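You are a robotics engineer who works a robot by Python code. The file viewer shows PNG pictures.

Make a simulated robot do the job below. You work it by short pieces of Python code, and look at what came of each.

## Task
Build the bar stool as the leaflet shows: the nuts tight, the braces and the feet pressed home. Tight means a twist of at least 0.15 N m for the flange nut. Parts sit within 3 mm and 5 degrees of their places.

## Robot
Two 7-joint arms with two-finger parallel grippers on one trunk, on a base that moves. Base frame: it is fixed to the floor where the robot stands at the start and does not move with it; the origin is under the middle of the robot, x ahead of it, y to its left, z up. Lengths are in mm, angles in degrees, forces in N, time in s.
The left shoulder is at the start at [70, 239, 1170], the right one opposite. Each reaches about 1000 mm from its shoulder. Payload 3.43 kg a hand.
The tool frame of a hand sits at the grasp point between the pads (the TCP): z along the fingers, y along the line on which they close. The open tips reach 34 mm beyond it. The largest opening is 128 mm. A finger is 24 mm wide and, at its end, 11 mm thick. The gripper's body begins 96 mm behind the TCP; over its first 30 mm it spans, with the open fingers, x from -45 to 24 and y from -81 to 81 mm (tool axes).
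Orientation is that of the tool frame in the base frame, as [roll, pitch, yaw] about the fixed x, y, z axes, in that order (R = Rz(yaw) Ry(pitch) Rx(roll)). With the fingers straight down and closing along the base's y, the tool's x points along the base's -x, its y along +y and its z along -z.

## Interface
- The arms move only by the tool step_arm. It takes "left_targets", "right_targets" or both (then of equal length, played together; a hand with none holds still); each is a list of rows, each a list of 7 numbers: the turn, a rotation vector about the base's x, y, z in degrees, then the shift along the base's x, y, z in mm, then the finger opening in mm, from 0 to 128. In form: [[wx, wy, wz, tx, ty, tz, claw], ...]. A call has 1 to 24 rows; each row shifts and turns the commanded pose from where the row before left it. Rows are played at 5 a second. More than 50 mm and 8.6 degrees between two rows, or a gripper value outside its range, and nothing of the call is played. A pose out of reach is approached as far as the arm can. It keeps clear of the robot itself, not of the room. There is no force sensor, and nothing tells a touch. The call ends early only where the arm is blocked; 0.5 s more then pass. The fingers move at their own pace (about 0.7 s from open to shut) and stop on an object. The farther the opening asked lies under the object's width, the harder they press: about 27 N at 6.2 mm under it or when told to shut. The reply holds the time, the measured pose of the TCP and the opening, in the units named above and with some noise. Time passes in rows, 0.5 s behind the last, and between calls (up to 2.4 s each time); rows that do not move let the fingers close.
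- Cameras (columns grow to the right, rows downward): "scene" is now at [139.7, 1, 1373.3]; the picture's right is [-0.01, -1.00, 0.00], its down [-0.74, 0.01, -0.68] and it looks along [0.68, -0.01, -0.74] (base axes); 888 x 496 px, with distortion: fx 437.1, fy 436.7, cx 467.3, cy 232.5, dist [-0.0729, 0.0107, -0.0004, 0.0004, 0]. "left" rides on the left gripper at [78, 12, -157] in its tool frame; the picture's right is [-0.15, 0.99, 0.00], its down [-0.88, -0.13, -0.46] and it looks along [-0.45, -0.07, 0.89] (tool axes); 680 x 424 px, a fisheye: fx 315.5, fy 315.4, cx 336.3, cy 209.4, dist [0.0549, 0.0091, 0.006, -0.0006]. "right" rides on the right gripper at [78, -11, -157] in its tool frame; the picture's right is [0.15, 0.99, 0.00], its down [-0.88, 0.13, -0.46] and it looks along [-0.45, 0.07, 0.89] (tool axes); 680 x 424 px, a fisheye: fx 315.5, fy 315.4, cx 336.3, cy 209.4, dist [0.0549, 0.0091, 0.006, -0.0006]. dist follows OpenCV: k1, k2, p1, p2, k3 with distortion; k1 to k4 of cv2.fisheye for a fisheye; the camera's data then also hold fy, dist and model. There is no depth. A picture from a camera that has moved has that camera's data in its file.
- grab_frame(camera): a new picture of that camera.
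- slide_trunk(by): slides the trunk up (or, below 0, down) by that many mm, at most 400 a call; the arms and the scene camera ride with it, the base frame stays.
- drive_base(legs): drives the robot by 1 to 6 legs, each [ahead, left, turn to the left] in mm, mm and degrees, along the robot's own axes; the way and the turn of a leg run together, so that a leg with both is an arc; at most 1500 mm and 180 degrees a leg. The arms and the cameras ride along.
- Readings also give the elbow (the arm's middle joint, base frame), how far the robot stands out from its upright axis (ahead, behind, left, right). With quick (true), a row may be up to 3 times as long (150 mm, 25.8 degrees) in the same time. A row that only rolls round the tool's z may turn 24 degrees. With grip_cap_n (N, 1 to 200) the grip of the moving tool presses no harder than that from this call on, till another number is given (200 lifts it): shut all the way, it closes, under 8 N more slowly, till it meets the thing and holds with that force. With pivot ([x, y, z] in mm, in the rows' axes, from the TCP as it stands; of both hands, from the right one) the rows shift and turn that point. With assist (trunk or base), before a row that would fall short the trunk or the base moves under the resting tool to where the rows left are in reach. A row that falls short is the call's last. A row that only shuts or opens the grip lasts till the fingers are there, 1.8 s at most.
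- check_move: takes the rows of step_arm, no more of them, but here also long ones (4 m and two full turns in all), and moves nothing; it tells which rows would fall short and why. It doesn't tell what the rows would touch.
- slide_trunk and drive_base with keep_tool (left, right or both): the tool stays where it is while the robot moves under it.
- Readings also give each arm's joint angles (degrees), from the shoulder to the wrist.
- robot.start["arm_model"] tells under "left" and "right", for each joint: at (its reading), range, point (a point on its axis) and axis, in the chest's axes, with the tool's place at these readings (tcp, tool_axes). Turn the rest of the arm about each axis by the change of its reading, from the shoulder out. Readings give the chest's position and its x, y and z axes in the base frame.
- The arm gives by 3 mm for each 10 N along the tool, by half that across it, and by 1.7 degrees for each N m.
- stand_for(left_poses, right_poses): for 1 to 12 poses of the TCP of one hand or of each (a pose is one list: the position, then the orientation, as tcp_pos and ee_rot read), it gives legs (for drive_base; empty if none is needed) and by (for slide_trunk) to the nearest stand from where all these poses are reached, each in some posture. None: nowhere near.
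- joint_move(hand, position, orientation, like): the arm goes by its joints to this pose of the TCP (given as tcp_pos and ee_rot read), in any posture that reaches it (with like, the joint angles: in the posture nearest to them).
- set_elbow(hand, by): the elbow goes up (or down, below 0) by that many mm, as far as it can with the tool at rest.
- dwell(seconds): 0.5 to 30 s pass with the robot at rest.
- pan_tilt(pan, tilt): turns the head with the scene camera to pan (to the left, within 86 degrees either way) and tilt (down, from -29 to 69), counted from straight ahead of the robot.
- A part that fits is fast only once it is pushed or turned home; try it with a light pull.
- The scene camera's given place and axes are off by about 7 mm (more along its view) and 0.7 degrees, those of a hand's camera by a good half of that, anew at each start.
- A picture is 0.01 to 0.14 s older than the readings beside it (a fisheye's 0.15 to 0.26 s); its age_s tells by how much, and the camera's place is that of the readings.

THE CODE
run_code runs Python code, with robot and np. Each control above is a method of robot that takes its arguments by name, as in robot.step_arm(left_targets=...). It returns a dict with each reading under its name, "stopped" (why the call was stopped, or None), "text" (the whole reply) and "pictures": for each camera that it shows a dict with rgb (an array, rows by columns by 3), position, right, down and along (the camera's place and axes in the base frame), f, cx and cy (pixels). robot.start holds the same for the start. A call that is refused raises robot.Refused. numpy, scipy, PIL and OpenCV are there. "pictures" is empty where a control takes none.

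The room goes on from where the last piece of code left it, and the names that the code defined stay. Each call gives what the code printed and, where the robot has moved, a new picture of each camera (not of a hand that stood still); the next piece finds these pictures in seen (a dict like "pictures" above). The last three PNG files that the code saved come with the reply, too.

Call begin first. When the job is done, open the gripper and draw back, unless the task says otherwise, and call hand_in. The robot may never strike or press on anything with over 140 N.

Request:
begin()

```text
The code runs in /workdir/runs/start0.
clock: 0.0
left_tcp_pos: [467.3, 464.1, 1087.6]
left_ee_rot: [180.0, 0.1, -179.9]
left_opening: 128.0
left_joint angles: [-18.2, 116.9, 23.5, 114.0, 114.5, -82.5, 32.2]
left_elbow: [163.1, 613.4, 1353.9]
right_tcp_pos: [441.9, -18.2, 1113.4]
right_ee_rot: [-179.9, -0.2, -180.0]
right_opening: 128.0
right_joint angles: [99.6, 17.7, -70.4, 116.6, -71.3, 105.5, -76.9]
right_elbow: [482.0, -339.3, 1249.9]
trunk travel left (down, up): [-650.0, 290.0]
robot x, y, heading: [4.1, 0.9, -0.0]
stands out: [557.0, 299.0, 704.0, 410.0]
chest position: [5.5, 1.6, 1170.4]
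chest axes: [[1.0, 0.0, -0.0034], [0.0, 1.0, -0.0016], [0.0034, 0.0016, 1.0]]
head pan, tilt: [-0.8, 47.2]
at 0 s; pictures: scene, right, left
```

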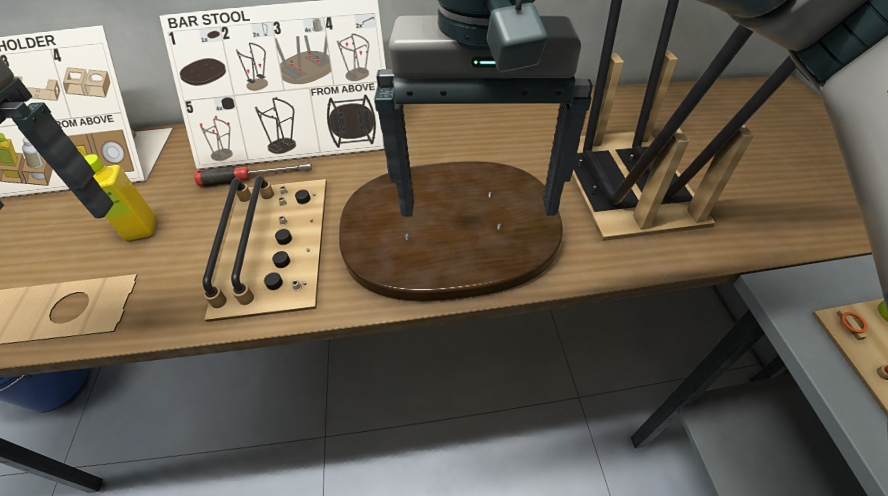

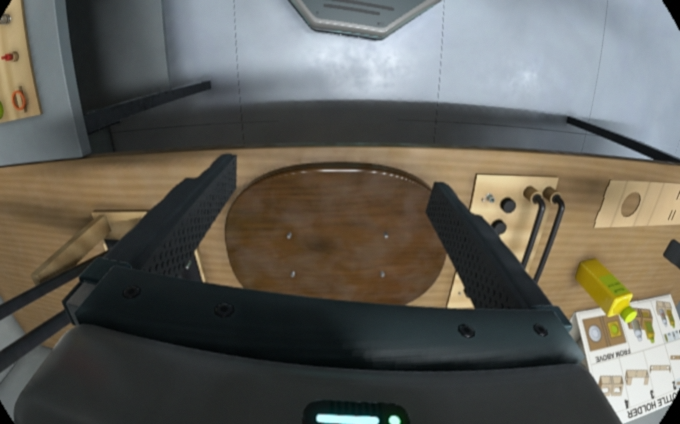

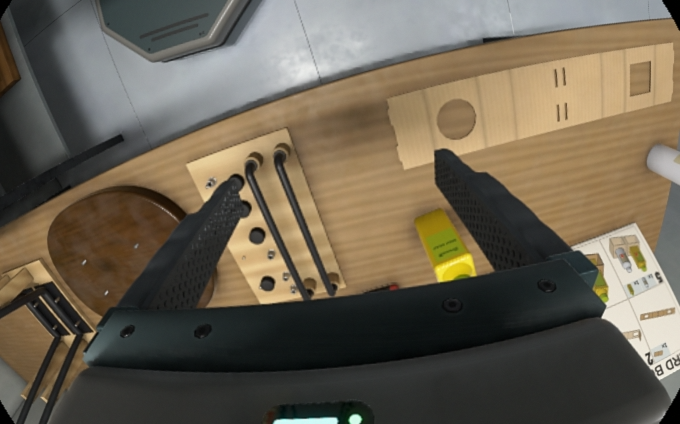

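```python
import cv2, json
from PIL import Image
print({k:(v if k!='pictures' else None) for k,v in robot.start.items()})
for k,p in robot.start['pictures'].items():
    print(k,{a:b for a,b in p.items() if a!='rgb'})
def crop(im,x0,y0,x1,y1,s,name):
    c=im[y0:y1,x0:x1]
    Image.fromarray(cv2.resize(c,None,fx=s,fy=s,interpolation=cv2.INTER_CUBIC)).save(name)
im=robot.start['pictures']['scene']['rgb']
crop(im,150,0,400,180,5,'a.png')
crop(im,180,150,350,330,5,'b.png')
crop(im,560,0,860,260,4,'c.png')
```

```text
{'stopped': None, 'text': 'clock: 0.0\nleft_tcp_pos: [467.3, 464.1, 1087.6]\nleft_ee_rot: [180.0, 0.1, -179.9]\nleft_opening: 128.0\nleft_joint angles: [-18.2, 116.9, 23.5, 114.0, 114.5, -82.5, 32.2]\nleft_elbow: [163.1, 613.4, 1353.9]\nright_tcp_pos: [441.9, -18.2, 1113.4]\nright_ee_rot: [-179.9, -0.2, -180.0]\nright_opening: 128.0\nright_joint angles: [99.6, 17.7, -70.4, 116.6, -71.3, 105.5, -76.9]\nright_elbow: [482.0, -339.3, 1249.9]\ntrunk travel left (down, up): [-650.0, 290.0]\nrobot x, y, heading: [4.1, 0.9, -0.0]\nstands out: [557.0, 299.0, 704.0, 410.0]\nchest position: [5.5, 1.6, 1170.4]\nchest axes: [[1.0, 0.0, -0.0034], [0.0, 1.0, -0.0016], [0.0034, 0.0016, 1.0]]\nhead pan, tilt: [-0.8, 47.2]', 'clock': 0.0, 'left_tcp_pos': [467.3, 464.1, 1087.6], 'left_ee_rot': [180.0, 0.1, -179.9], 'left_opening': 128.0, 'left_joint angles': [-18.2, 116.9, 23.5, 114.0, 114.5, -82.5, 32.2], 'left_elbow': [163.1, 613.4, 1353.9], 'right_tcp_pos': [441.9, -18.2, 1113.4], 'right_ee_rot': [-179.9, -0.2, -180.0], 'right_opening': 128.0, 'right_joint angles': [99.6, 17.7, -70.4, 116.6, -71.3, 105.5, -76.9], 'right_elbow': [482.0, -339.3, 1249.9], 'trunk travel left (down, up)': [-650.0, 290.0], 'robot x, y, heading': [4.1, 0.9, -0.0], 'stands out': [557.0, 299.0, 704.0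, 410.0], 'chest position': [5.5, 1.6, 1170.4], 'chest axes': [[1.0, 0.0, -0.0034], [0.0, 1.0, -0.0016], [0.0034, 0.0016, 1.0]], 'head pan, tilt': [-0.8, 47.2], 'pictures': None, 'arm_model': {'left': {'at': [-18.22, 116.91, 23.49, 113.97, 114.49, -82.51, 32.17], 'range': [[-66.0, 170.0], [-23.0, 147.0], [-147.0, 147.0], [2.0, 144.0], [-164.0, 164.0], [-115.0, 115.0], [-172.0, 172.0]], 'point': [[66.0, 161.4, 0.8], [66.0, 237.6, 1.0], [84.0, 352.1, 56.5], [158.0, 613.4, 187.7], [265.8, 580.8, 187.7], [458.2, 460.2, 158.9], [458.5, 460.4, 103.9]], 'axis': [[0.0, -1.0, -0.0016], [0.9509, 0.0005, -0.3094], [-0.14, -0.891, -0.4318], [0.126, 0.4165, -0.9003], [-0.8405, 0.5269, 0.1261], [-0.5318, -0.8469, -0.0057], [-0.0066, -0.0026, 1.0]], 'slides': [False, False, False, False, False, False, False], 'tcp': [459.7, 460.9, -77.1], 'tool_axes': [[-1.0, -0.0008, -0.0066], [-0.0008, 1.0, 0.0026], [0.0066, 0.0026, -1.0]]}, 'right': {'at': [99.57, 17.7, -70.45, 116.58, -71.29, 105.49, -76.95], 'range': [[-66.0, 170.0], [-23.0, 147.0], [-147.0, 147.0], [2.0, 144.0], [-164.0, 164.0], [-115.0, 115.0], [-172.0, 172.0]], 'point': [[66.0, -165.1, 0.3], [66.0, -241.3, 0.2], [186.7, -280.4, 20.9], [475.6, -342.4, 81.6], [482.8, -237.1, 120.7], [432.8, -22.3, 182.0], [433.1, -22.2, 127.0]], 'axis': [[0.0, -1.0, -0.0016], [0.1696, 0.0016, -0.9855], [0.9389, -0.3043, 0.1611], [-0.2601, -0.3203, 0.9109], [-0.2183, 0.9385, 0.2676], [-0.9743, -0.2251, -0.0053], [0.005, 0.0018, -1.0]], 'slides': [False, False, False, False, False, False, False], 'tcp': [434.0, -21.9, -54.0], 'tool_axes': [[-1.0, 0.0008, -0.005], [0.0008, 1.0, 0.0018], [0.005, 0.0018, -1.0]]}}}
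scene {'position': array([1.3970e+02, 1.0000e+00, 1.3733e+03]), 'right': array([-0.0137, -0.9999,  0.0016]), 'down': array([-0.7365,  0.009 , -0.6763]), 'along': array([ 0.6763, -0.0105, -0.7366]), 'f': 437.1, 'cx': 467.3, 'cy': 232.5, 'fy': 436.7, 'dist': array([-0.0729,  0.0107, -0.0004,  0.0004,  0.    ]), 'model': 'radial', 'age_s': 0.034}
right {'position': array([ 364.2,  -29.2, 1270.3]), 'right': array([-0.1453,  0.9894, -0.001 ]), 'down': array([0.8812, 0.1299, 0.4547]), 'along': array([ 0.45  ,  0.0651, -0.8906]), 'f': 315.5, 'cx': 336.3, 'cy': 209.4, 'fy': 315.4, 'dist': array([ 0.0549,  0.0091,  0.006 , -0.0006]), 'model': 'fisheye', 'age_s': 0.194}
left {'position': array([ 388.7,  476.4, 1244.3]), 'right': array([ 1.471e-01,  9.891e-01, -8.000e-04]), 'down': array([ 0.8809, -0.1307,  0.4548]), 'along': array([ 0.4497, -0.0675, -0.8906]), 'f': 315.5, 'cx': 336.3, 'cy': 209.4, 'fy': 315.4, 'dist': array([ 0.0549,  0.0091,  0.006 , -0.0006]), 'model': 'fisheye', 'age_s': 0.198}
at 0 s; pictures: a.png, b.png, c.png
```

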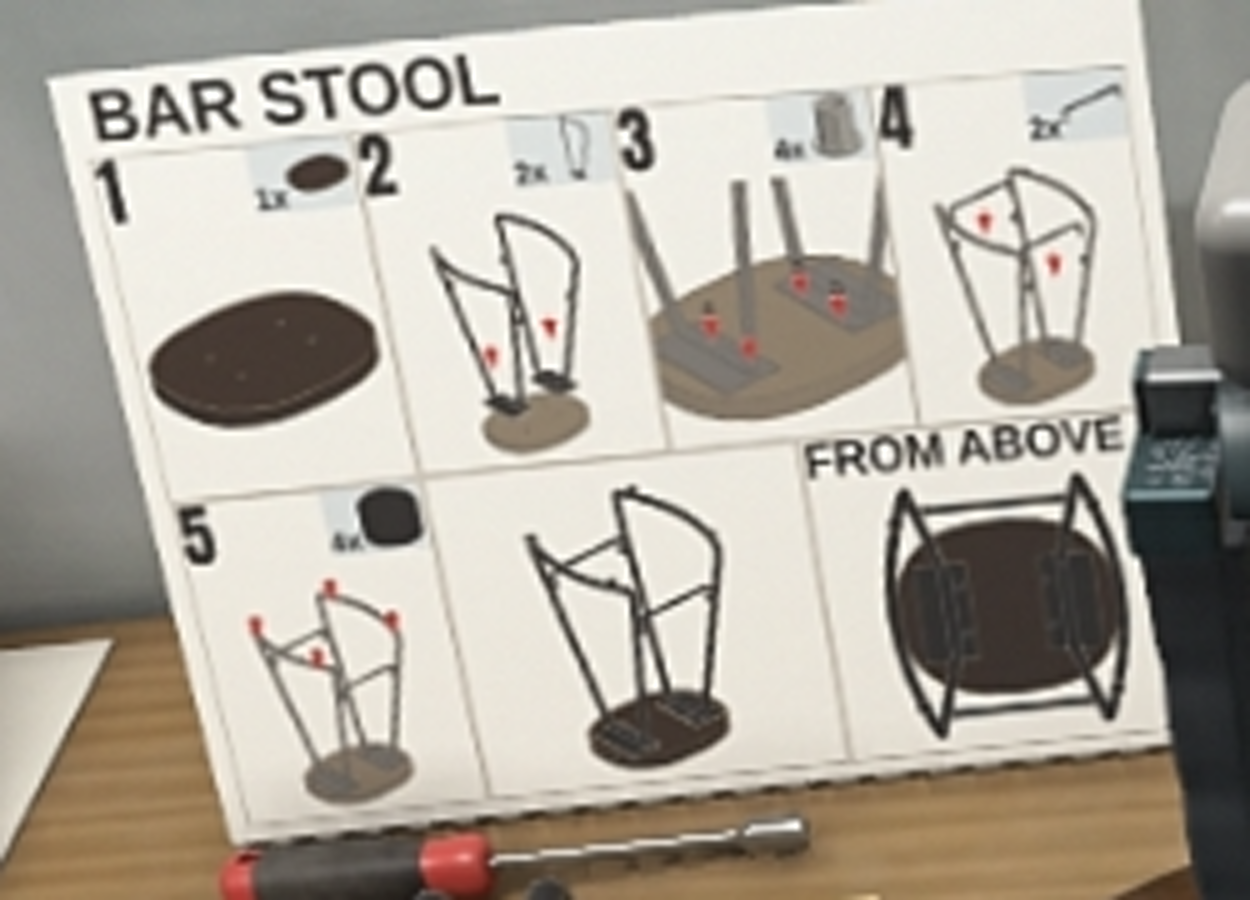

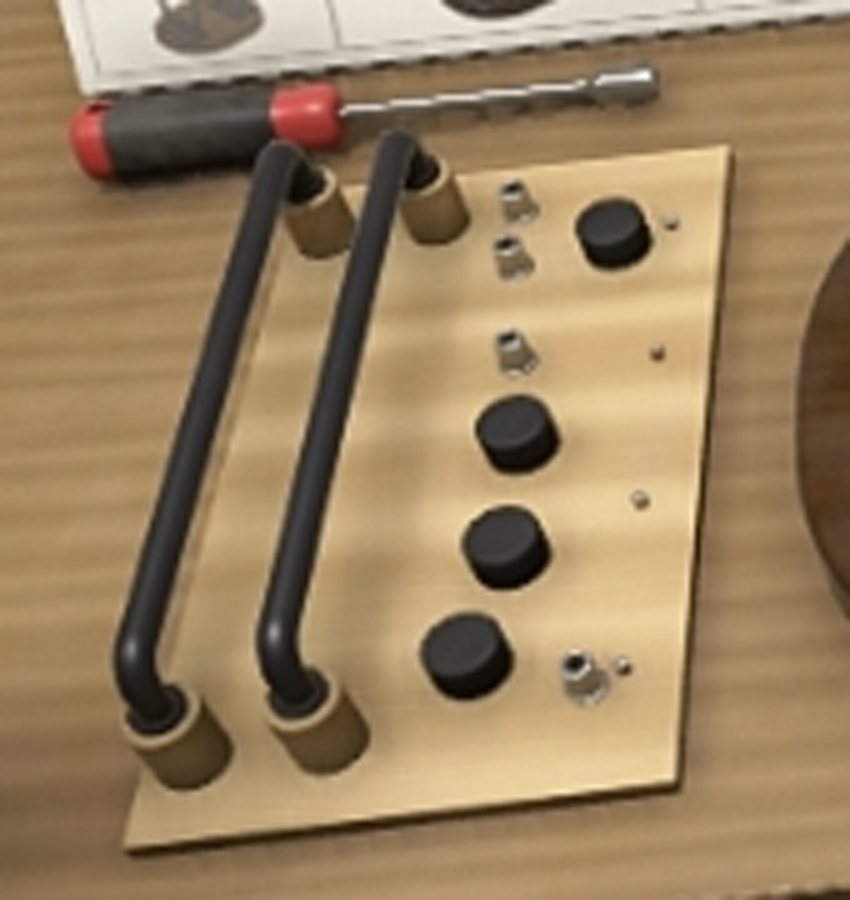

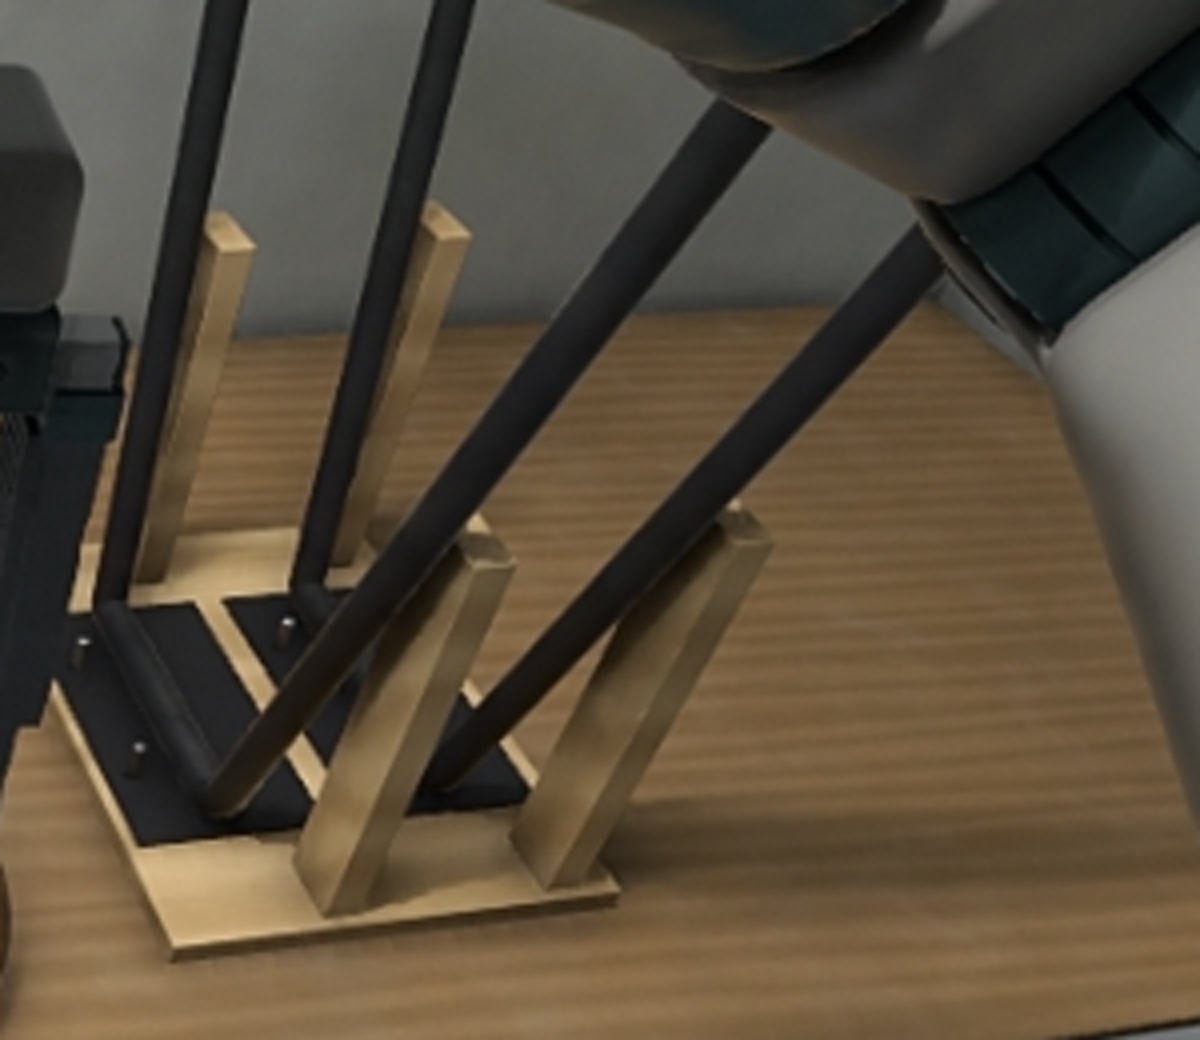

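```python
from scipy.spatial.transform import Rotation as Rot
import pickle, os
def ray(p,u,v):
    K=np.array([[p['f'],0,p['cx']],[0,p['fy'],p['cy']],[0,0,1.]])
    pt=np.array([[[u,v]]],float)
    if p['model']=='fisheye': n=cv2.fisheye.undistortPoints(pt,K,np.array(p['dist'],float))[0,0]
    else: n=cv2.undistortPointsIter(pt,K,np.array(p['dist'],float),None,None,(3,50,1e-9))[0,0]
    d=n[0]*np.array(p['right'])+n[1]*np.array(p['down'])+np.array(p['along'])
    return np.array(p['position'],float),d/np.linalg.norm(d)
def proj(p,P):
    P=np.atleast_2d(np.array(P,float))
    R=np.array([p['right'],p['down'],p['along']])
    c=(P-np.array(p['position']))@R.T
    r=np.hypot(c[:,0],c[:,1])+1e-12
    k=p['dist']
    if p['model']=='fisheye':
        th=np.arctan2(r,c[:,2]); td=th*(1+k[0]*th**2+k[1]*th**4+k[2]*th**6+k[3]*th**8)
        x=c[:,0]/r*td;y=c[:,1]/r*td
    else:
        a=c[:,0]/c[:,2];b=c[:,1]/c[:,2];r2=a*a+b*b;g=1+k[0]*r2+k[1]*r2**2+k[4]*r2**3
        x=a*g+2*k[2]*a*b+k[3]*(r2+2*a*a); y=b*g+k[2]*(r2+2*b*b)+2*k[3]*a*b
    return np.stack([p['f']*x+p['cx'],p['fy']*y+p['cy']],1)
def tri(obs):
    A=np.zeros((3,3));b=np.zeros(3)
    for p,u,v in obs:
        o,d=ray(p,u,v);M=np.eye(3)-np.outer(d,d);A+=M;b+=M@o
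    X=np.linalg.solve(A,b)
    return X,[np.round(proj(p,X)[0]-[u,v],1).tolist() for p,u,v in obs]
def onz(p,u,v,z):
    o,d=ray(p,u,v);return o+d*(z-o[2])/d[2]
S0=robot.start['pictures']
print(tri([(S0['scene'],407,236),(S0['right'],386,236)]))
print(tri([(S0['scene'],499,226),(S0['right'],290,235)]))
print(tri([(S0['scene'],490,194),(S0['right'],293,273)]))
print(tri([(S0['scene'],316,307),(S0['right'],476,175),(S0['left'],187,163)]))
print(tri([(S0['scene'],205,320),(S0['right'],558,178),(S0['left'],288,128)]))
pics={}
for i,(pa,ti) in enumerate([(-30,15),(0,20),(-35,40)]):
    r=robot.pan_tilt(pan=pa,tilt=ti)
    if not r['pictures']: r=robot.grab_frame(camera='scene')
    pics['h%d'%i]=r['pictures']['scene']
    Image.fromarray(r['pictures']['scene']['rgb']).save('h%d.png'%i)
print(r['text'])
```

```text
(array([614.93090585,  89.25239409, 846.82308971]), [[1.4, 0.7], [1.3, 0.9]])
(array([628.78037287, -60.92106792, 855.36855113]), [[1.6, 0.1], [1.6, 0.4]])
(array([696.74502495, -49.72798183, 863.66517658]), [[1.8, 0.2], [1.8, 0.5]])
(array([500.58130348, 225.13044432, 808.46720793]), [[0.3, 3.1], [1.3, -0.0], [-0.3, 3.3]])
(array([476.8309294 , 393.09419496, 808.1227979 ]), [[-0.9, 3.4], [0.8, 0.4], [-0.8, 3.4]])
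taken
at 4 s; pictures: scene, h0.png, h1.png, h2.png
```

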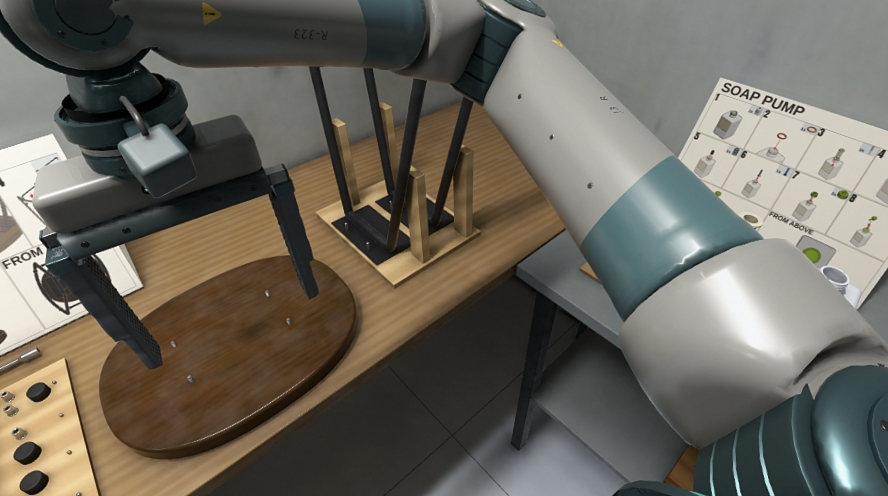

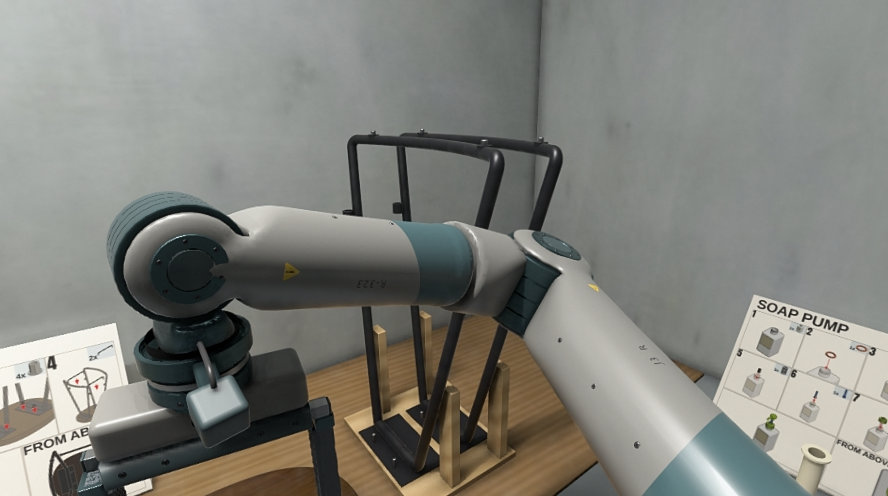

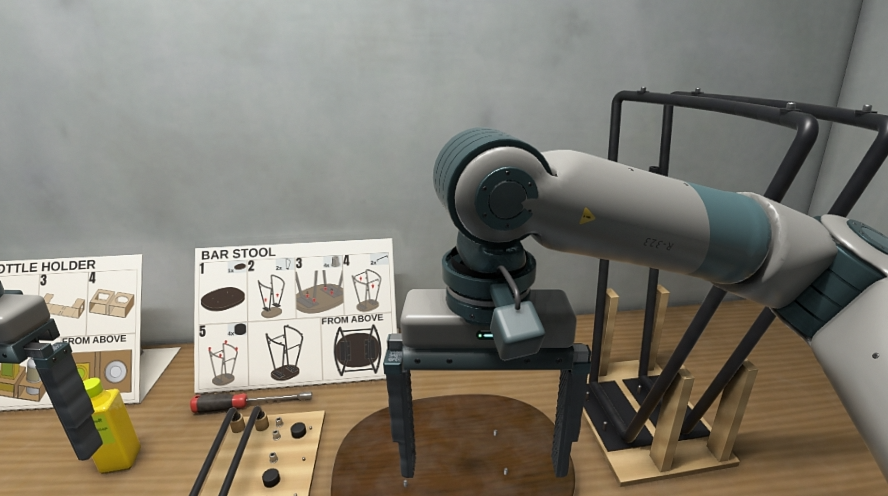

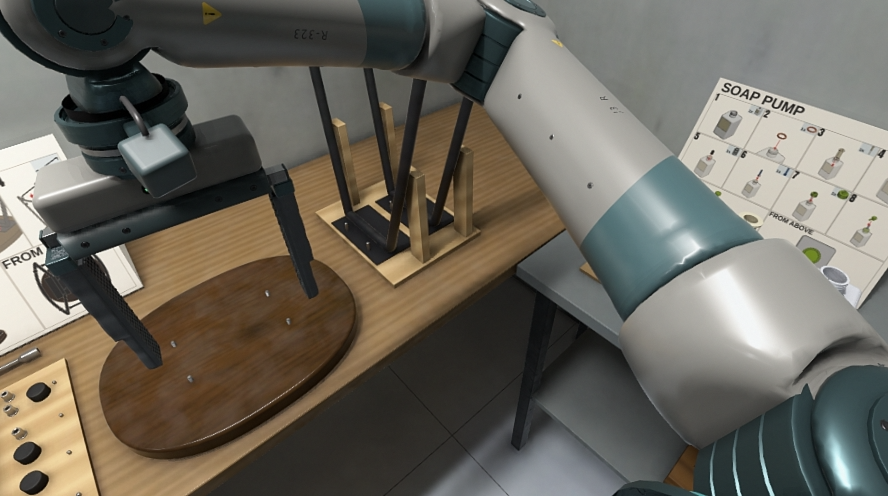

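```python
ST={'r':robot.start}
OPEN={'left':128.,'right':128.}
def Rm(e): return Rot.from_euler('xyz',e,degrees=True).as_matrix()
def eul(R): return Rot.from_matrix(R).as_euler('xyz',degrees=True)
def Rz(a): return Rot.from_euler('z',a,degrees=True).as_matrix()
def Rx(a): return Rot.from_euler('x',a,degrees=True).as_matrix()
def Ry(a): return Rot.from_euler('y',a,degrees=True).as_matrix()
def meas(h,r=None):
    r=r or ST['r']; return np.array(r[h+'_tcp_pos'],float),Rm(r[h+'_ee_rot'])
CMD={h:meas(h) for h in('left','right')}
def upd(r):
    if 'left_tcp_pos' in r: ST['r']=r
    return r
def resync(h=None):
    for k in ([h] if h else ['left','right']): CMD[k]=meas(k)
def show(h=None):
    r=ST['r']
    for k in ([h] if h else ['left','right']):
        print(k,r[k+'_tcp_pos'],r[k+'_ee_rot'],'op',r[k+'_opening'],'J',r[k+'_joint angles'],'elb',r[k+'_elbow'])
    print('t',r['clock'],'chest',r['chest position'],'base',r['robot x, y, heading'],'stopped',r['stopped'])
def mkrows(p0,R0,p1,R1,op,v=30,w=7):
    dp=np.array(p1,float)-p0; rv=np.degrees(Rot.from_matrix(R1@R0.T).as_rotvec())
    n=max(1,int(np.ceil(np.linalg.norm(dp)/v-1e-9)),int(np.ceil(np.linalg.norm(rv)/w-1e-9)))
    return [list(rv/n)+list(dp/n)+[op]]*n
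def play(h,rows,**kw):
    r=None
    for i in range(0,len(rows),24):
        ch=[[float(x) for x in q] for q in rows[i:i+24]]
        r=upd(robot.step_arm(**{h+'_targets':ch},**kw))
        p,R=CMD[h]
        for q in ch:
            p=p+np.array(q[3:6]);R=Rot.from_rotvec(np.radians(q[:3])).as_matrix()@R
        CMD[h]=(p,R);OPEN[h]=ch[-1][6]
        if r['stopped']:
            print('STOPPED',r['stopped']);resync(h);break
    return r
def move(h,p=None,R=None,op=None,v=30,w=7,d=None,**kw):
    p0,R0=CMD[h]
    if p is None: p=p0
    if d is not None: p=np.array(p,float)+np.array(d,float)
    if R is None: R=R0
    if op is None: op=OPEN[h]
    return play(h,mkrows(p0,R0,p,R,op,v,w),**kw)
def check(h,poses):
    p0,R0=CMD[h];rows=[]
    for p,R in poses:
        rows+=mkrows(p0,R0,p,R,OPEN[h],4000,170);p0,R0=np.array(p,float),R
    r=robot.check_move(**{h+'_targets':[[float(x) for x in q] for q in rows]})
    print(r['text']);return r
def grab(c,name=None):
    r=robot.grab_frame(camera=c);p=r['pictures'][c]
    if c!='scene': p['tool']=meas(c)
    if name: pics[name]=p
    return p
DOWN=Rm([180,0,180])
check('right',[([300,-150,1100],DOWN)])
r=move('right',[320,-130,1100],DOWN)
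print(r['text']);print(list(r['pictures']))
r=upd(robot.pan_tilt(pan=-15,tilt=25));show()
```

```text
right hand would fall short: row 1 (row 1: joint 4 at its end (1 is at the shoulder); short by 20.0 mm and 0.0 degrees; the last pose is in reach with the trunk moved by -50.0 mm; with assist the robot looks for a place from which the rows are in reach)
clock: 6.7
left_tcp_pos: [467.5, 464.2, 1087.3]
left_ee_rot: [-179.9, 0.0, -179.9]
left_opening: 128.0
left_joint angles: [-18.3, 117.0, 23.5, 113.7, 114.7, -82.6, 31.9]
left_elbow: [159.4, 614.4, 1354.6]
right_tcp_pos: [318.5, -131.1, 1098.1]
right_ee_rot: [179.9, 0.2, 179.8]
right_opening: 128.0
right_joint angles: [107.7, 33.4, -70.7, 143.6, -58.2, 94.5, -65.9]
right_elbow: [423.6, -448.7, 1295.7]
right joints allow a turn about the tool's z of: [290.0, -120.0]
trunk travel left (down, up): [-650.0, 290.0]
robot x, y, heading: [4.1, 0.9, -0.0]
stands out: [521.0, 299.0, 703.0, 525.0]
chest position: [4.1, 1.8, 1168.3]
chest axes: [[1.0, 0.0, -0.003], [0.0, 1.0, -0.0011], [0.003, 0.0011, 1.0]]
head pan, tilt: [-34.9, 39.9]
[]
left [467.5, 464.2, 1087.3] [-179.9, 0.0, -179.9] op 128.0 J [-18.3, 117.0, 23.5, 113.7, 114.7, -82.6, 31.9] elb [159.4, 614.4, 1354.6]
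right [318.4, -131.0, 1098.1] [179.9, 0.2, 179.8] op 128.0 J [107.7, 33.4, -70.7, 143.6, -58.2, 94.5, -65.9] elb [423.6, -448.7, 1295.7]
t 7.9 chest [4.1, 1.8, 1168.3] base [4.1, 0.9, -0.0] stopped None
at 8 s; pictures: scene, right
```

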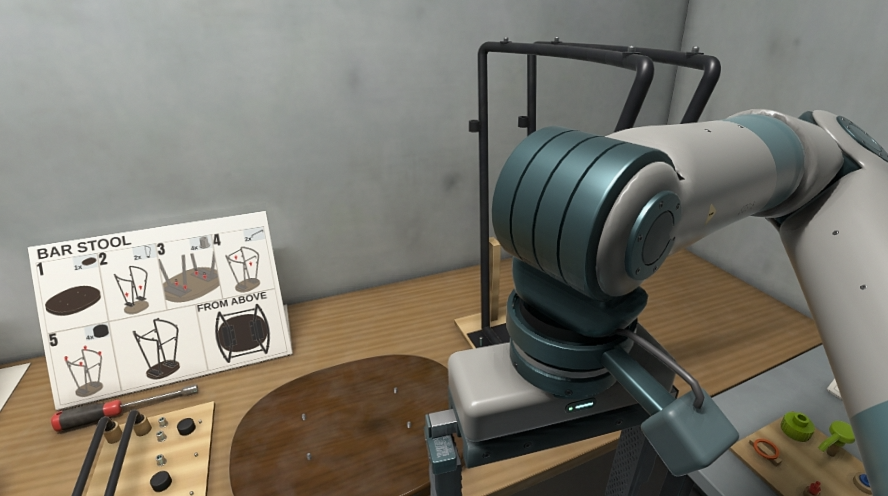

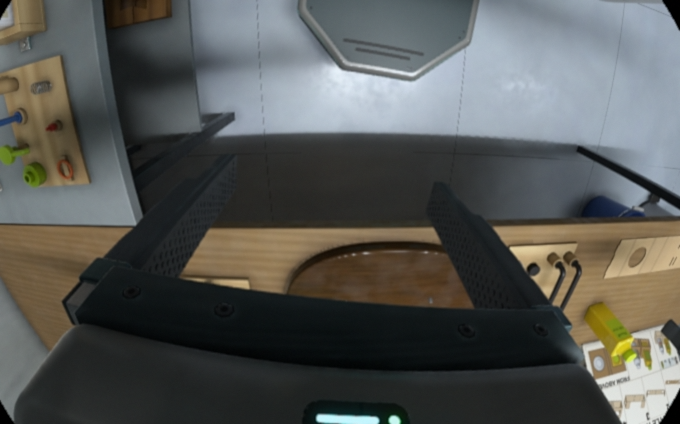

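```python
s=S0['scene']
for n,(u,v) in dict(leafBL=(197,168),leafBR=(383,149),drvL=(195,180),drvR=(311,168),rackFL=(603,238),rackFR=(714,225),tabFL=(0,377),tabFR=(870,255),tabBack=(500,93),bottle=(138,238)).items():
    print(n,onz(s,u,v,803).round())
pics['h3']=seen['scene']
h0,h1,h2,h3=[pics['h%d'%i] for i in range(4)]
for h in (h0,h1,h2,h3): print(h['position'])
crop(h3['rgb'],440,20,760,150,4,'a.png')
crop(h0['rgb'],330,110,580,240,5,'b.png')
print(robot.check_move.__doc__)
```

```text
leafBL [856. 563. 803.]
leafBR [911. 172. 803.]
drvL [817. 551. 803.]
drvR [849. 315. 803.]
rackFL [ 647. -246.  803.]
rackFR [ 676. -462.  803.]
tabFL [386. 676. 803.]
tabFR [ 599. -729.  803.]
tabBack [1142.  -97.  803.]
bottle [657. 593. 803.]
[ 142.5  -48.5 1427.4]
[ 155.7    2.  1418.2]
[ 129.7  -50.1 1384.8]
[ 150.4  -24.4 1408.5]
None
at 8 s; pictures: a.png, b.png
```

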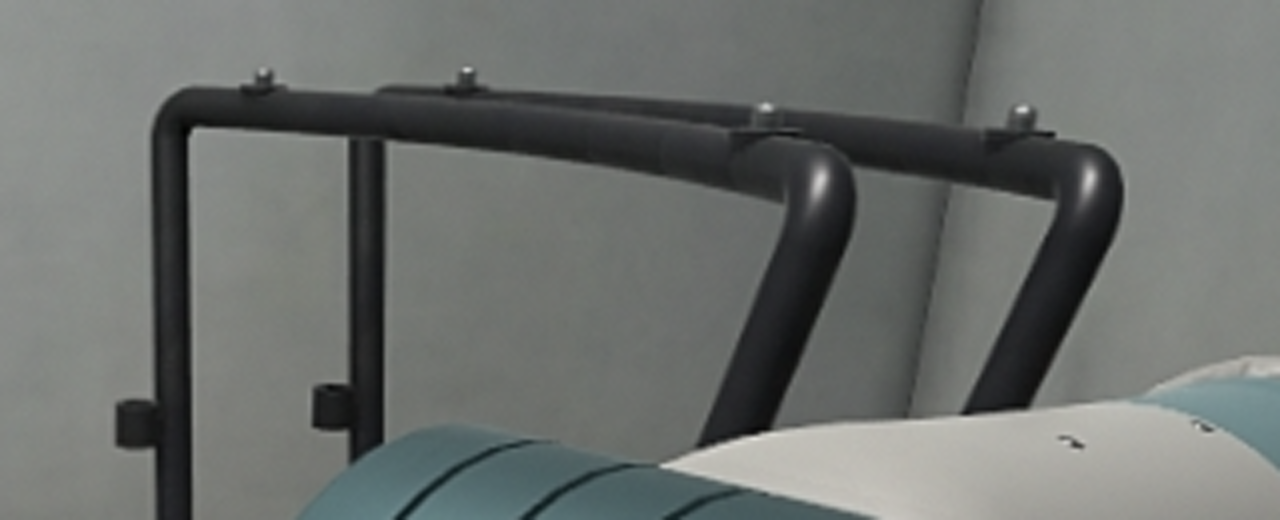

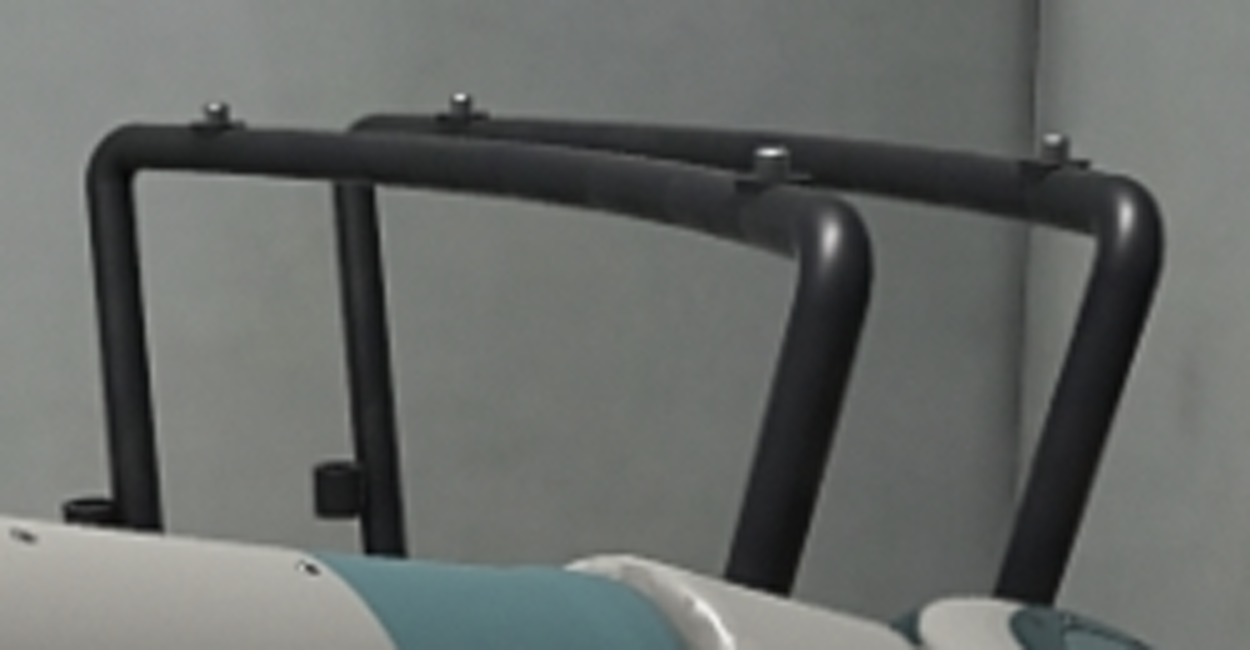

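```python
Rl=Rz(8)@Ry(-42)@DOWN
print(Rl.round(2))
check('left',[([740,330,1040],Rl)])
r=move('left',[740,330,1040],Rl);show('left')
p=grab('left','L0')
Image.fromarray(cv2.resize(p['rgb'][::-1,::-1],None,fx=2.2,fy=2.2,interpolation=cv2.INTER_CUBIC)).save('a.png')
r=upd(robot.pan_tilt(pan=10,tilt=35))
```

```text
[[-0.74 -0.14  0.66]
 [-0.1   0.99  0.09]
 [-0.67  0.   -0.74]]
every row is in reach
left [740.6, 327.8, 1043.6] [179.9, 41.8, -171.9] op 128.0 J [-50.0, 139.9, 37.7, 106.1, 66.0, -45.5, 84.4] elb [347.5, 499.1, 1369.9]
t 10.8 chest [4.5, 1.0, 1172.1] base [4.1, 0.9, -0.0] stopped None
at 12 s; pictures: scene, left, a.png
```

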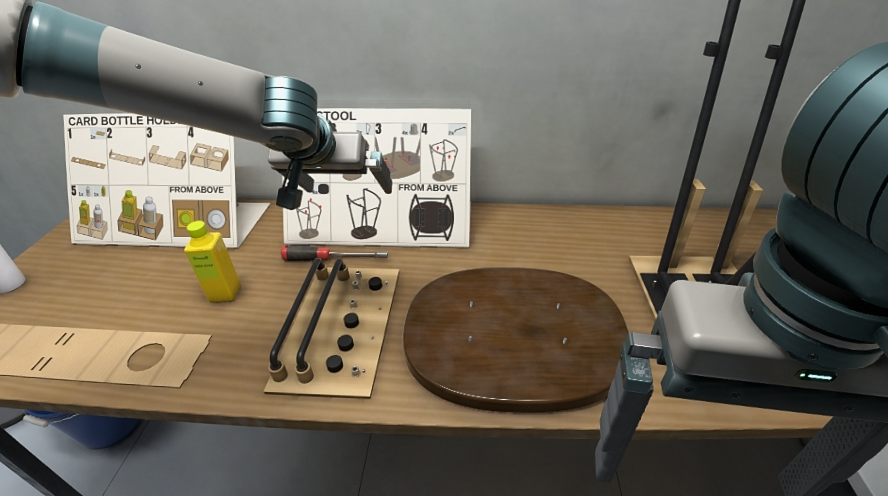

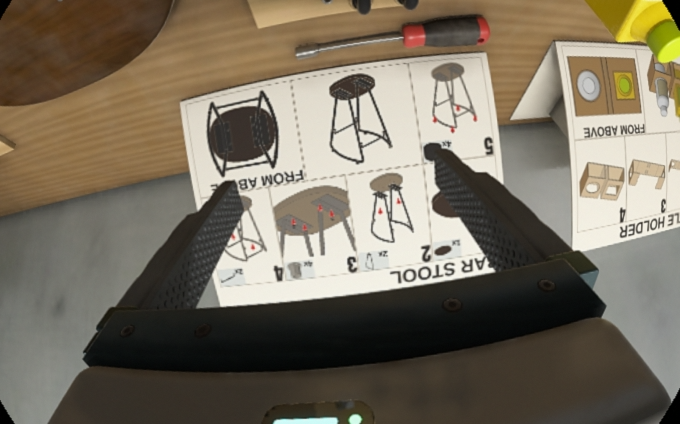

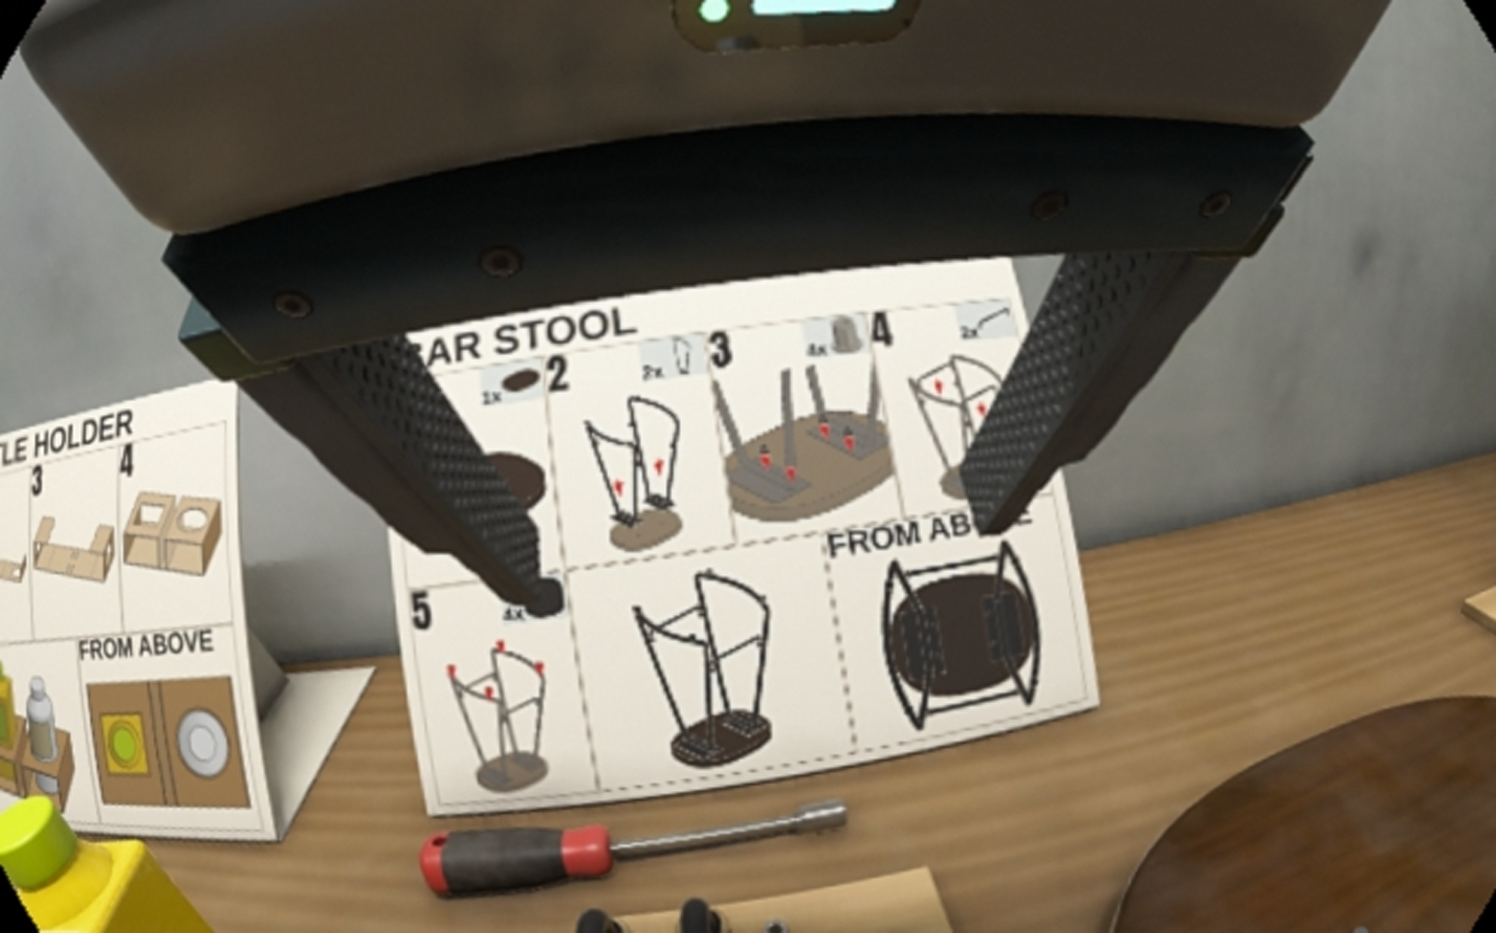

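```python
for i in range(6):
    r=upd(robot.dwell(seconds=0.5)); print(r['left_tcp_pos'],r['left_ee_rot'],r['right_tcp_pos'],r['right_ee_rot'],r['chest position'])
r=move('left',[815,330,1010],Rl);show('left')
p=grab('left','L1')
Image.fromarray(cv2.resize(p['rgb'][::-1,::-1][100:,100:580],None,fx=3.2,fy=3.2,interpolation=cv2.INTER_CUBIC)).save('a.png')
```

```text
[740.9, 327.5, 1043.5] [179.9, 41.9, -171.9] [318.5, -131.6, 1098.0] [179.9, 0.2, 179.8] [4.8, 0.8, 1172.1]
[740.9, 327.5, 1043.5] [179.9, 41.9, -171.9] [318.5, -131.6, 1098.0] [179.9, 0.2, 179.8] [4.8, 0.8, 1172.1]
[740.9, 327.5, 1043.5] [179.9, 41.9, -171.9] [318.5, -131.6, 1098.0] [179.9, 0.2, 179.8] [4.8, 0.8, 1172.1]
[740.9, 327.5, 1043.5] [179.9, 41.9, -171.9] [318.5, -131.6, 1098.0] [179.9, 0.2, 179.8] [4.8, 0.8, 1172.1]
[740.9, 327.5, 1043.5] [179.9, 41.9, -171.9] [318.5, -131.6, 1098.0] [179.9, 0.2, 179.8] [4.8, 0.8, 1172.1]
[740.9, 327.5, 1043.5] [179.9, 41.9, -171.9] [318.5, -131.6, 1098.0] [179.9, 0.2, 179.8] [4.8, 0.8, 1172.1]
left [814.1, 332.9, 1013.3] [179.9, 41.9, -171.9] op 128.0 J [-58.2, 145.5, 38.5, 90.6, 71.0, -39.0, 77.3] elb [393.3, 464.3, 1338.4]
t 16.9 chest [5.0, 0.7, 1172.1] base [4.1, 0.9, -0.0] stopped None
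at 17 s; pictures: scene, left, a.png
```

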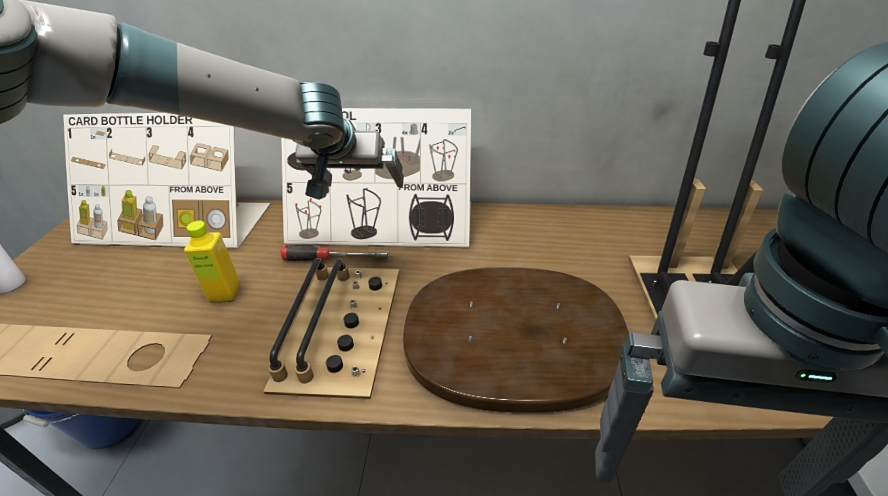

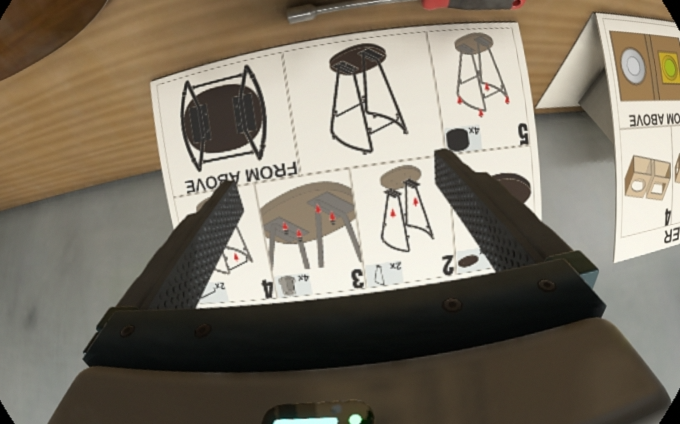

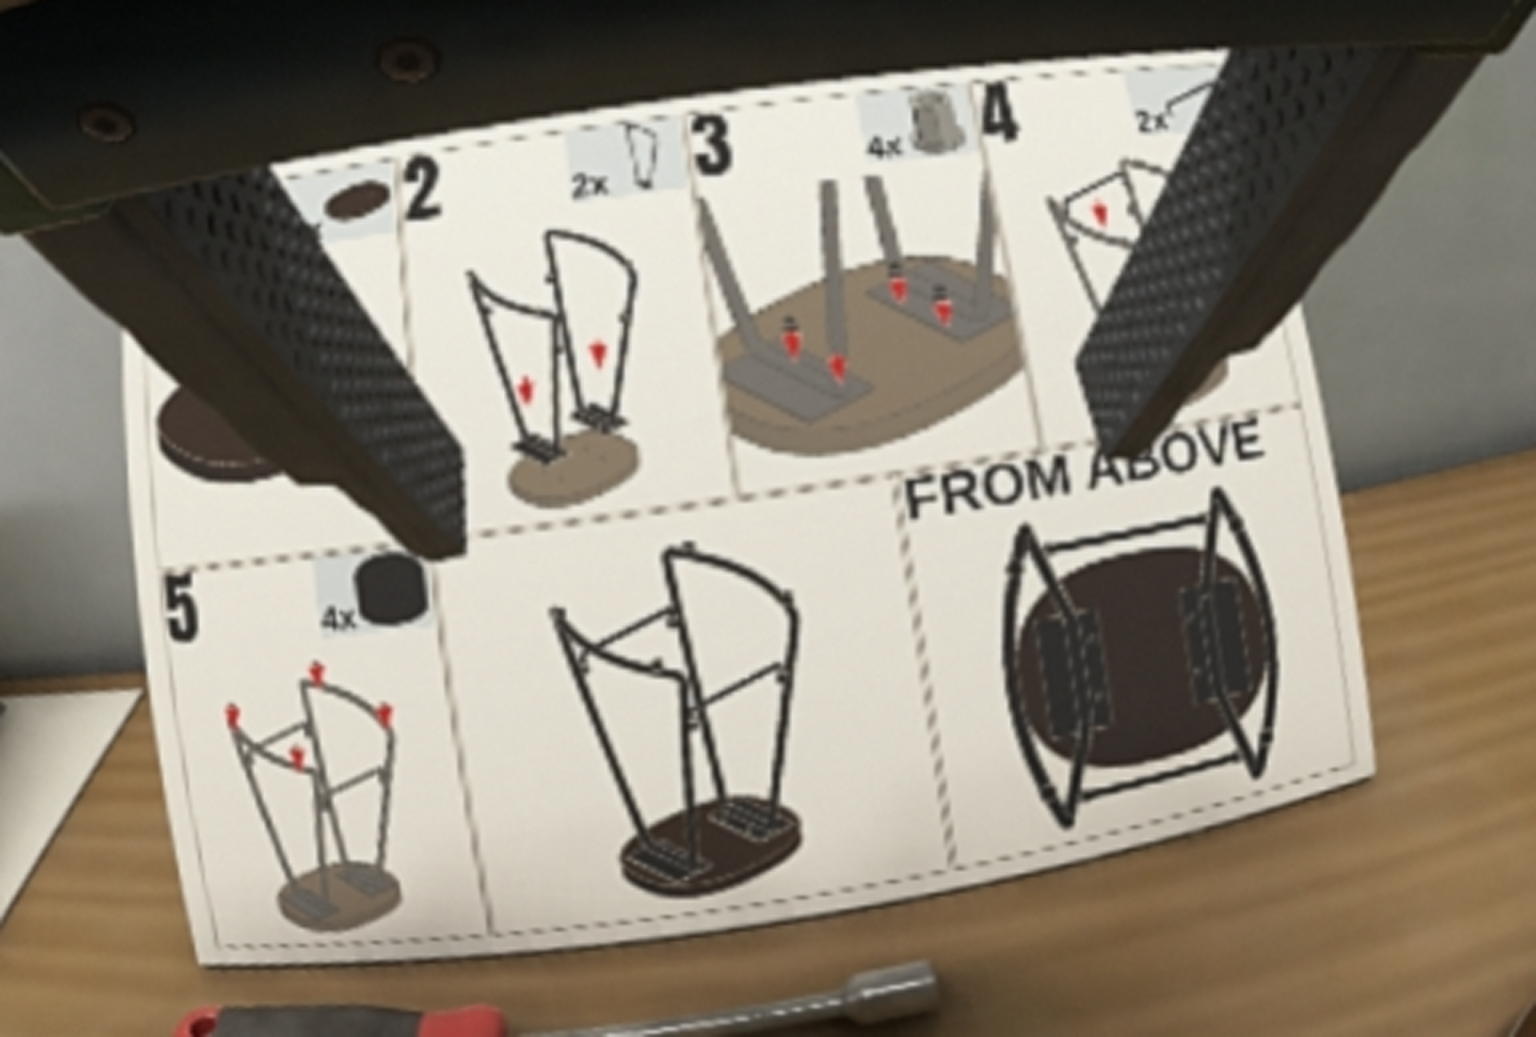

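```python
CALL=[pics['L0'],pics['L1']]
poses=[([770,330,1000],Rz(8)@Ry(-50)@DOWN@Rz(-40)),
([770,400,1030],Rz(-15)@Ry(-45)@DOWN@Rz(-20)),
([760,260,1020],Rz(35)@Ry(-45)@DOWN),
([770,260,1030],Rz(30)@Ry(-45)@DOWN@Rz(35)),
([770,340,1020],Rz(8)@Ry(-45)@DOWN@Rz(65)),
([790,340,1080],Rz(8)@Ry(-25)@DOWN@Rz(20)),
([740,340,960],Rz(8)@Ry(-65)@DOWN@Rz(0)),
([660,330,1000],Rz(8)@Ry(-50)@DOWN@Rz(-10))]
check('left',poses)
```

```text
left hand would fall short: row 3, 4 (row 3: joint 1, 2 at its end (1 is at the shoulder); short by 17.0 mm and 5.0 degrees; another posture of the arm reaches the last pose; with assist the robot looks for a place from which the rows are in reach)
at 17 s; pictures: scene
```

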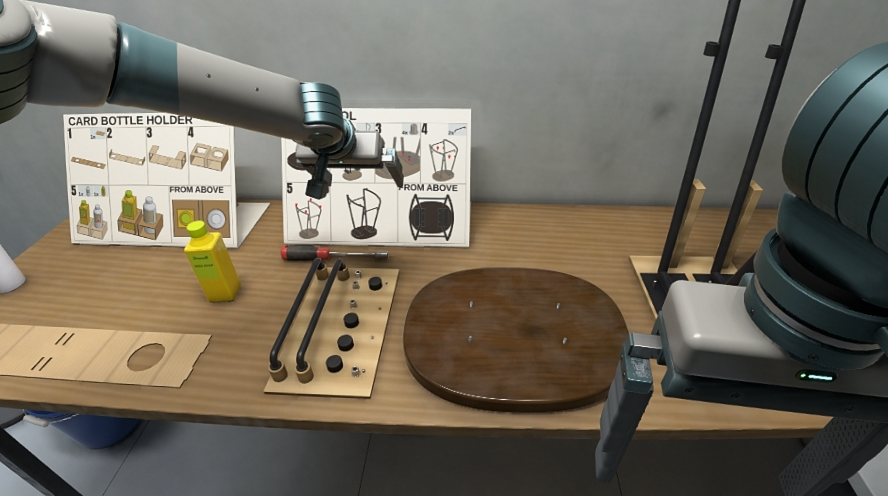

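```python
AM=robot.start['arm_model']
def chest(r=None):
    r=r or ST['r']; return np.array(r['chest position'],float),np.array(r['chest axes'],float).T
def fk(h,q,ch=None):
    m=AM[h];R=np.eye(3);t=np.zeros(3);pts=[];axs=[]
    for i in range(7):
        a=np.array(m['axis'][i]);a=a/np.linalg.norm(a);p=np.array(m['point'][i])
        pts.append(R@p+t);axs.append(R@a)
        Ri=Rot.from_rotvec(a*np.radians(q[i]-m['at'][i])).as_matrix()
        t=R@(p-Ri@p)+t;R=R@Ri
    P=R@np.array(m['tcp'])+t;Rt=R@np.array(m['tool_axes']).T
    c,Rc=ch or chest()
    return Rc@P+c,Rc@Rt,np.array(pts)@Rc.T+c,np.array(axs)@Rc.T
for h in('left','right'):
    P,R,pts,ax=fk(h,ST['r'][h+'_joint angles']);print(h,P.round(1),eul(R).round(1),meas(h)[0]);print(pts.round())
def ik(h,P,R,q0,ch=None,it=80,elbow=None,marg=3):
    q=np.array(q0,float);rg=np.array(AM[h]['range'])
    for k in range(it):
        p,Rt,pts,ax=fk(h,q,ch)
        e=np.r_[(np.array(P)-p)/200,Rot.from_matrix(R@Rt.T).as_rotvec()]
        J=np.vstack([np.cross(ax,p-pts).T/200,ax.T])
        if np.linalg.norm(e)<1e-4: break
        W=np.ones(7)
        for rep in range(3):
            Jw=J*W
            dq=W*(Jw.T@np.linalg.solve(Jw@Jw.T+1e-3*np.eye(6),e))
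            qn=q+np.degrees(dq)
            bad=((qn<rg[:,0]+marg)&(dq<0)&(q<=rg[:,0]+marg+1e-6))|((qn>rg[:,1]-marg)&(dq>0)&(q>=rg[:,1]-marg-1e-6))
            if not bad.any():break
            W[bad]=0
        s=min(1,0.4/max(np.abs(dq).max(),1e-9))
        q=np.clip(q+np.degrees(dq)*s,rg[:,0]+marg,rg[:,1]-marg)
    return q,np.linalg.norm(e)
def iks(h,P,R,n=40,ch=None,pr=True):
    rg=np.array(AM[h]['range']);out=[];rng=np.random.default_rng(0)
    for i in range(n):
        q,e=ik(h,P,R,rng.uniform(rg[:,0],rg[:,1]),ch,it=50)
        if e<2e-3:
            m=np.minimum(q-rg[:,0],rg[:,1]-q).min();out.append((m,q,fk(h,q,ch)[2][3]))
    out.sort(key=lambda x:-x[0])
    if pr:
        for m,q,e in out[:12]: print(round(m),q.round(),e.round())
    return out
o=iks('left',[740,330,1040],Rl)
```

```text
left [ 811.2  330.5 1018.9] [ 179.9   42.1 -171.9] [ 814.1  332.9 1013.3]
[[  71.  162. 1173.]
 [  71.  238. 1173.]
 [ 161.  311. 1229.]
 [ 394.  464. 1343.]
 [ 493.  426. 1305.]
 [ 655.  308. 1194.]
 [ 691.  313. 1153.]]
right [ 314.3 -133.6 1101.6] [179.9   0.4 179.9] [ 317.5 -133.5 1098.6]
[[  71. -164. 1172.]
 [  71. -241. 1172.]
 [ 173. -311. 1204.]
 [ 425. -450. 1295.]
 [ 407. -342. 1321.]
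 [ 313. -134. 1338.]
 [ 313. -134. 1283.]]
37 [ 88.  52. -81. 106.  54. -78.  63.] [ 359.  557. 1170.]
28 [  73.   49.  -59.  106. -132.   87. -125.] [ 367.  541. 1101.]
26 [  71.   48.  -56.  106. -133.   89. -126.] [ 368.  537. 1091.]
9 [  53.   30.  -21.  106. -152.  106. -149.] [391. 442. 971.]
7 [ 128.   42. -140.  106.   65.  -47.   83.] [ 350.  507. 1358.]
7 [-59. 133.  52. 106.  63. -54.  78.] [ 351.  532. 1315.]
6 [  52.   26.  -16.  106.   23. -109.   26.] [396. 415. 955.]
6 [ 57. -17.  31. 106. 152. 106. 149.] [434. 128. 971.]
4 [ 129.   40. -143.  106. -115.   44.  -95.] [ 350.  500. 1368.]
4 [ 129.   40. -143.  106.   65.  -44.   85.] [ 350.  500. 1368.]
3 [ 130.   40. -144.  106. -115.   44.  -95.] [ 350.  497. 1371.]
3 [ 59. -20.  35. 106. 149. 104. 145.] [435. 110. 984.]
at 17 s; pictures: none, as the robot has not moved
```

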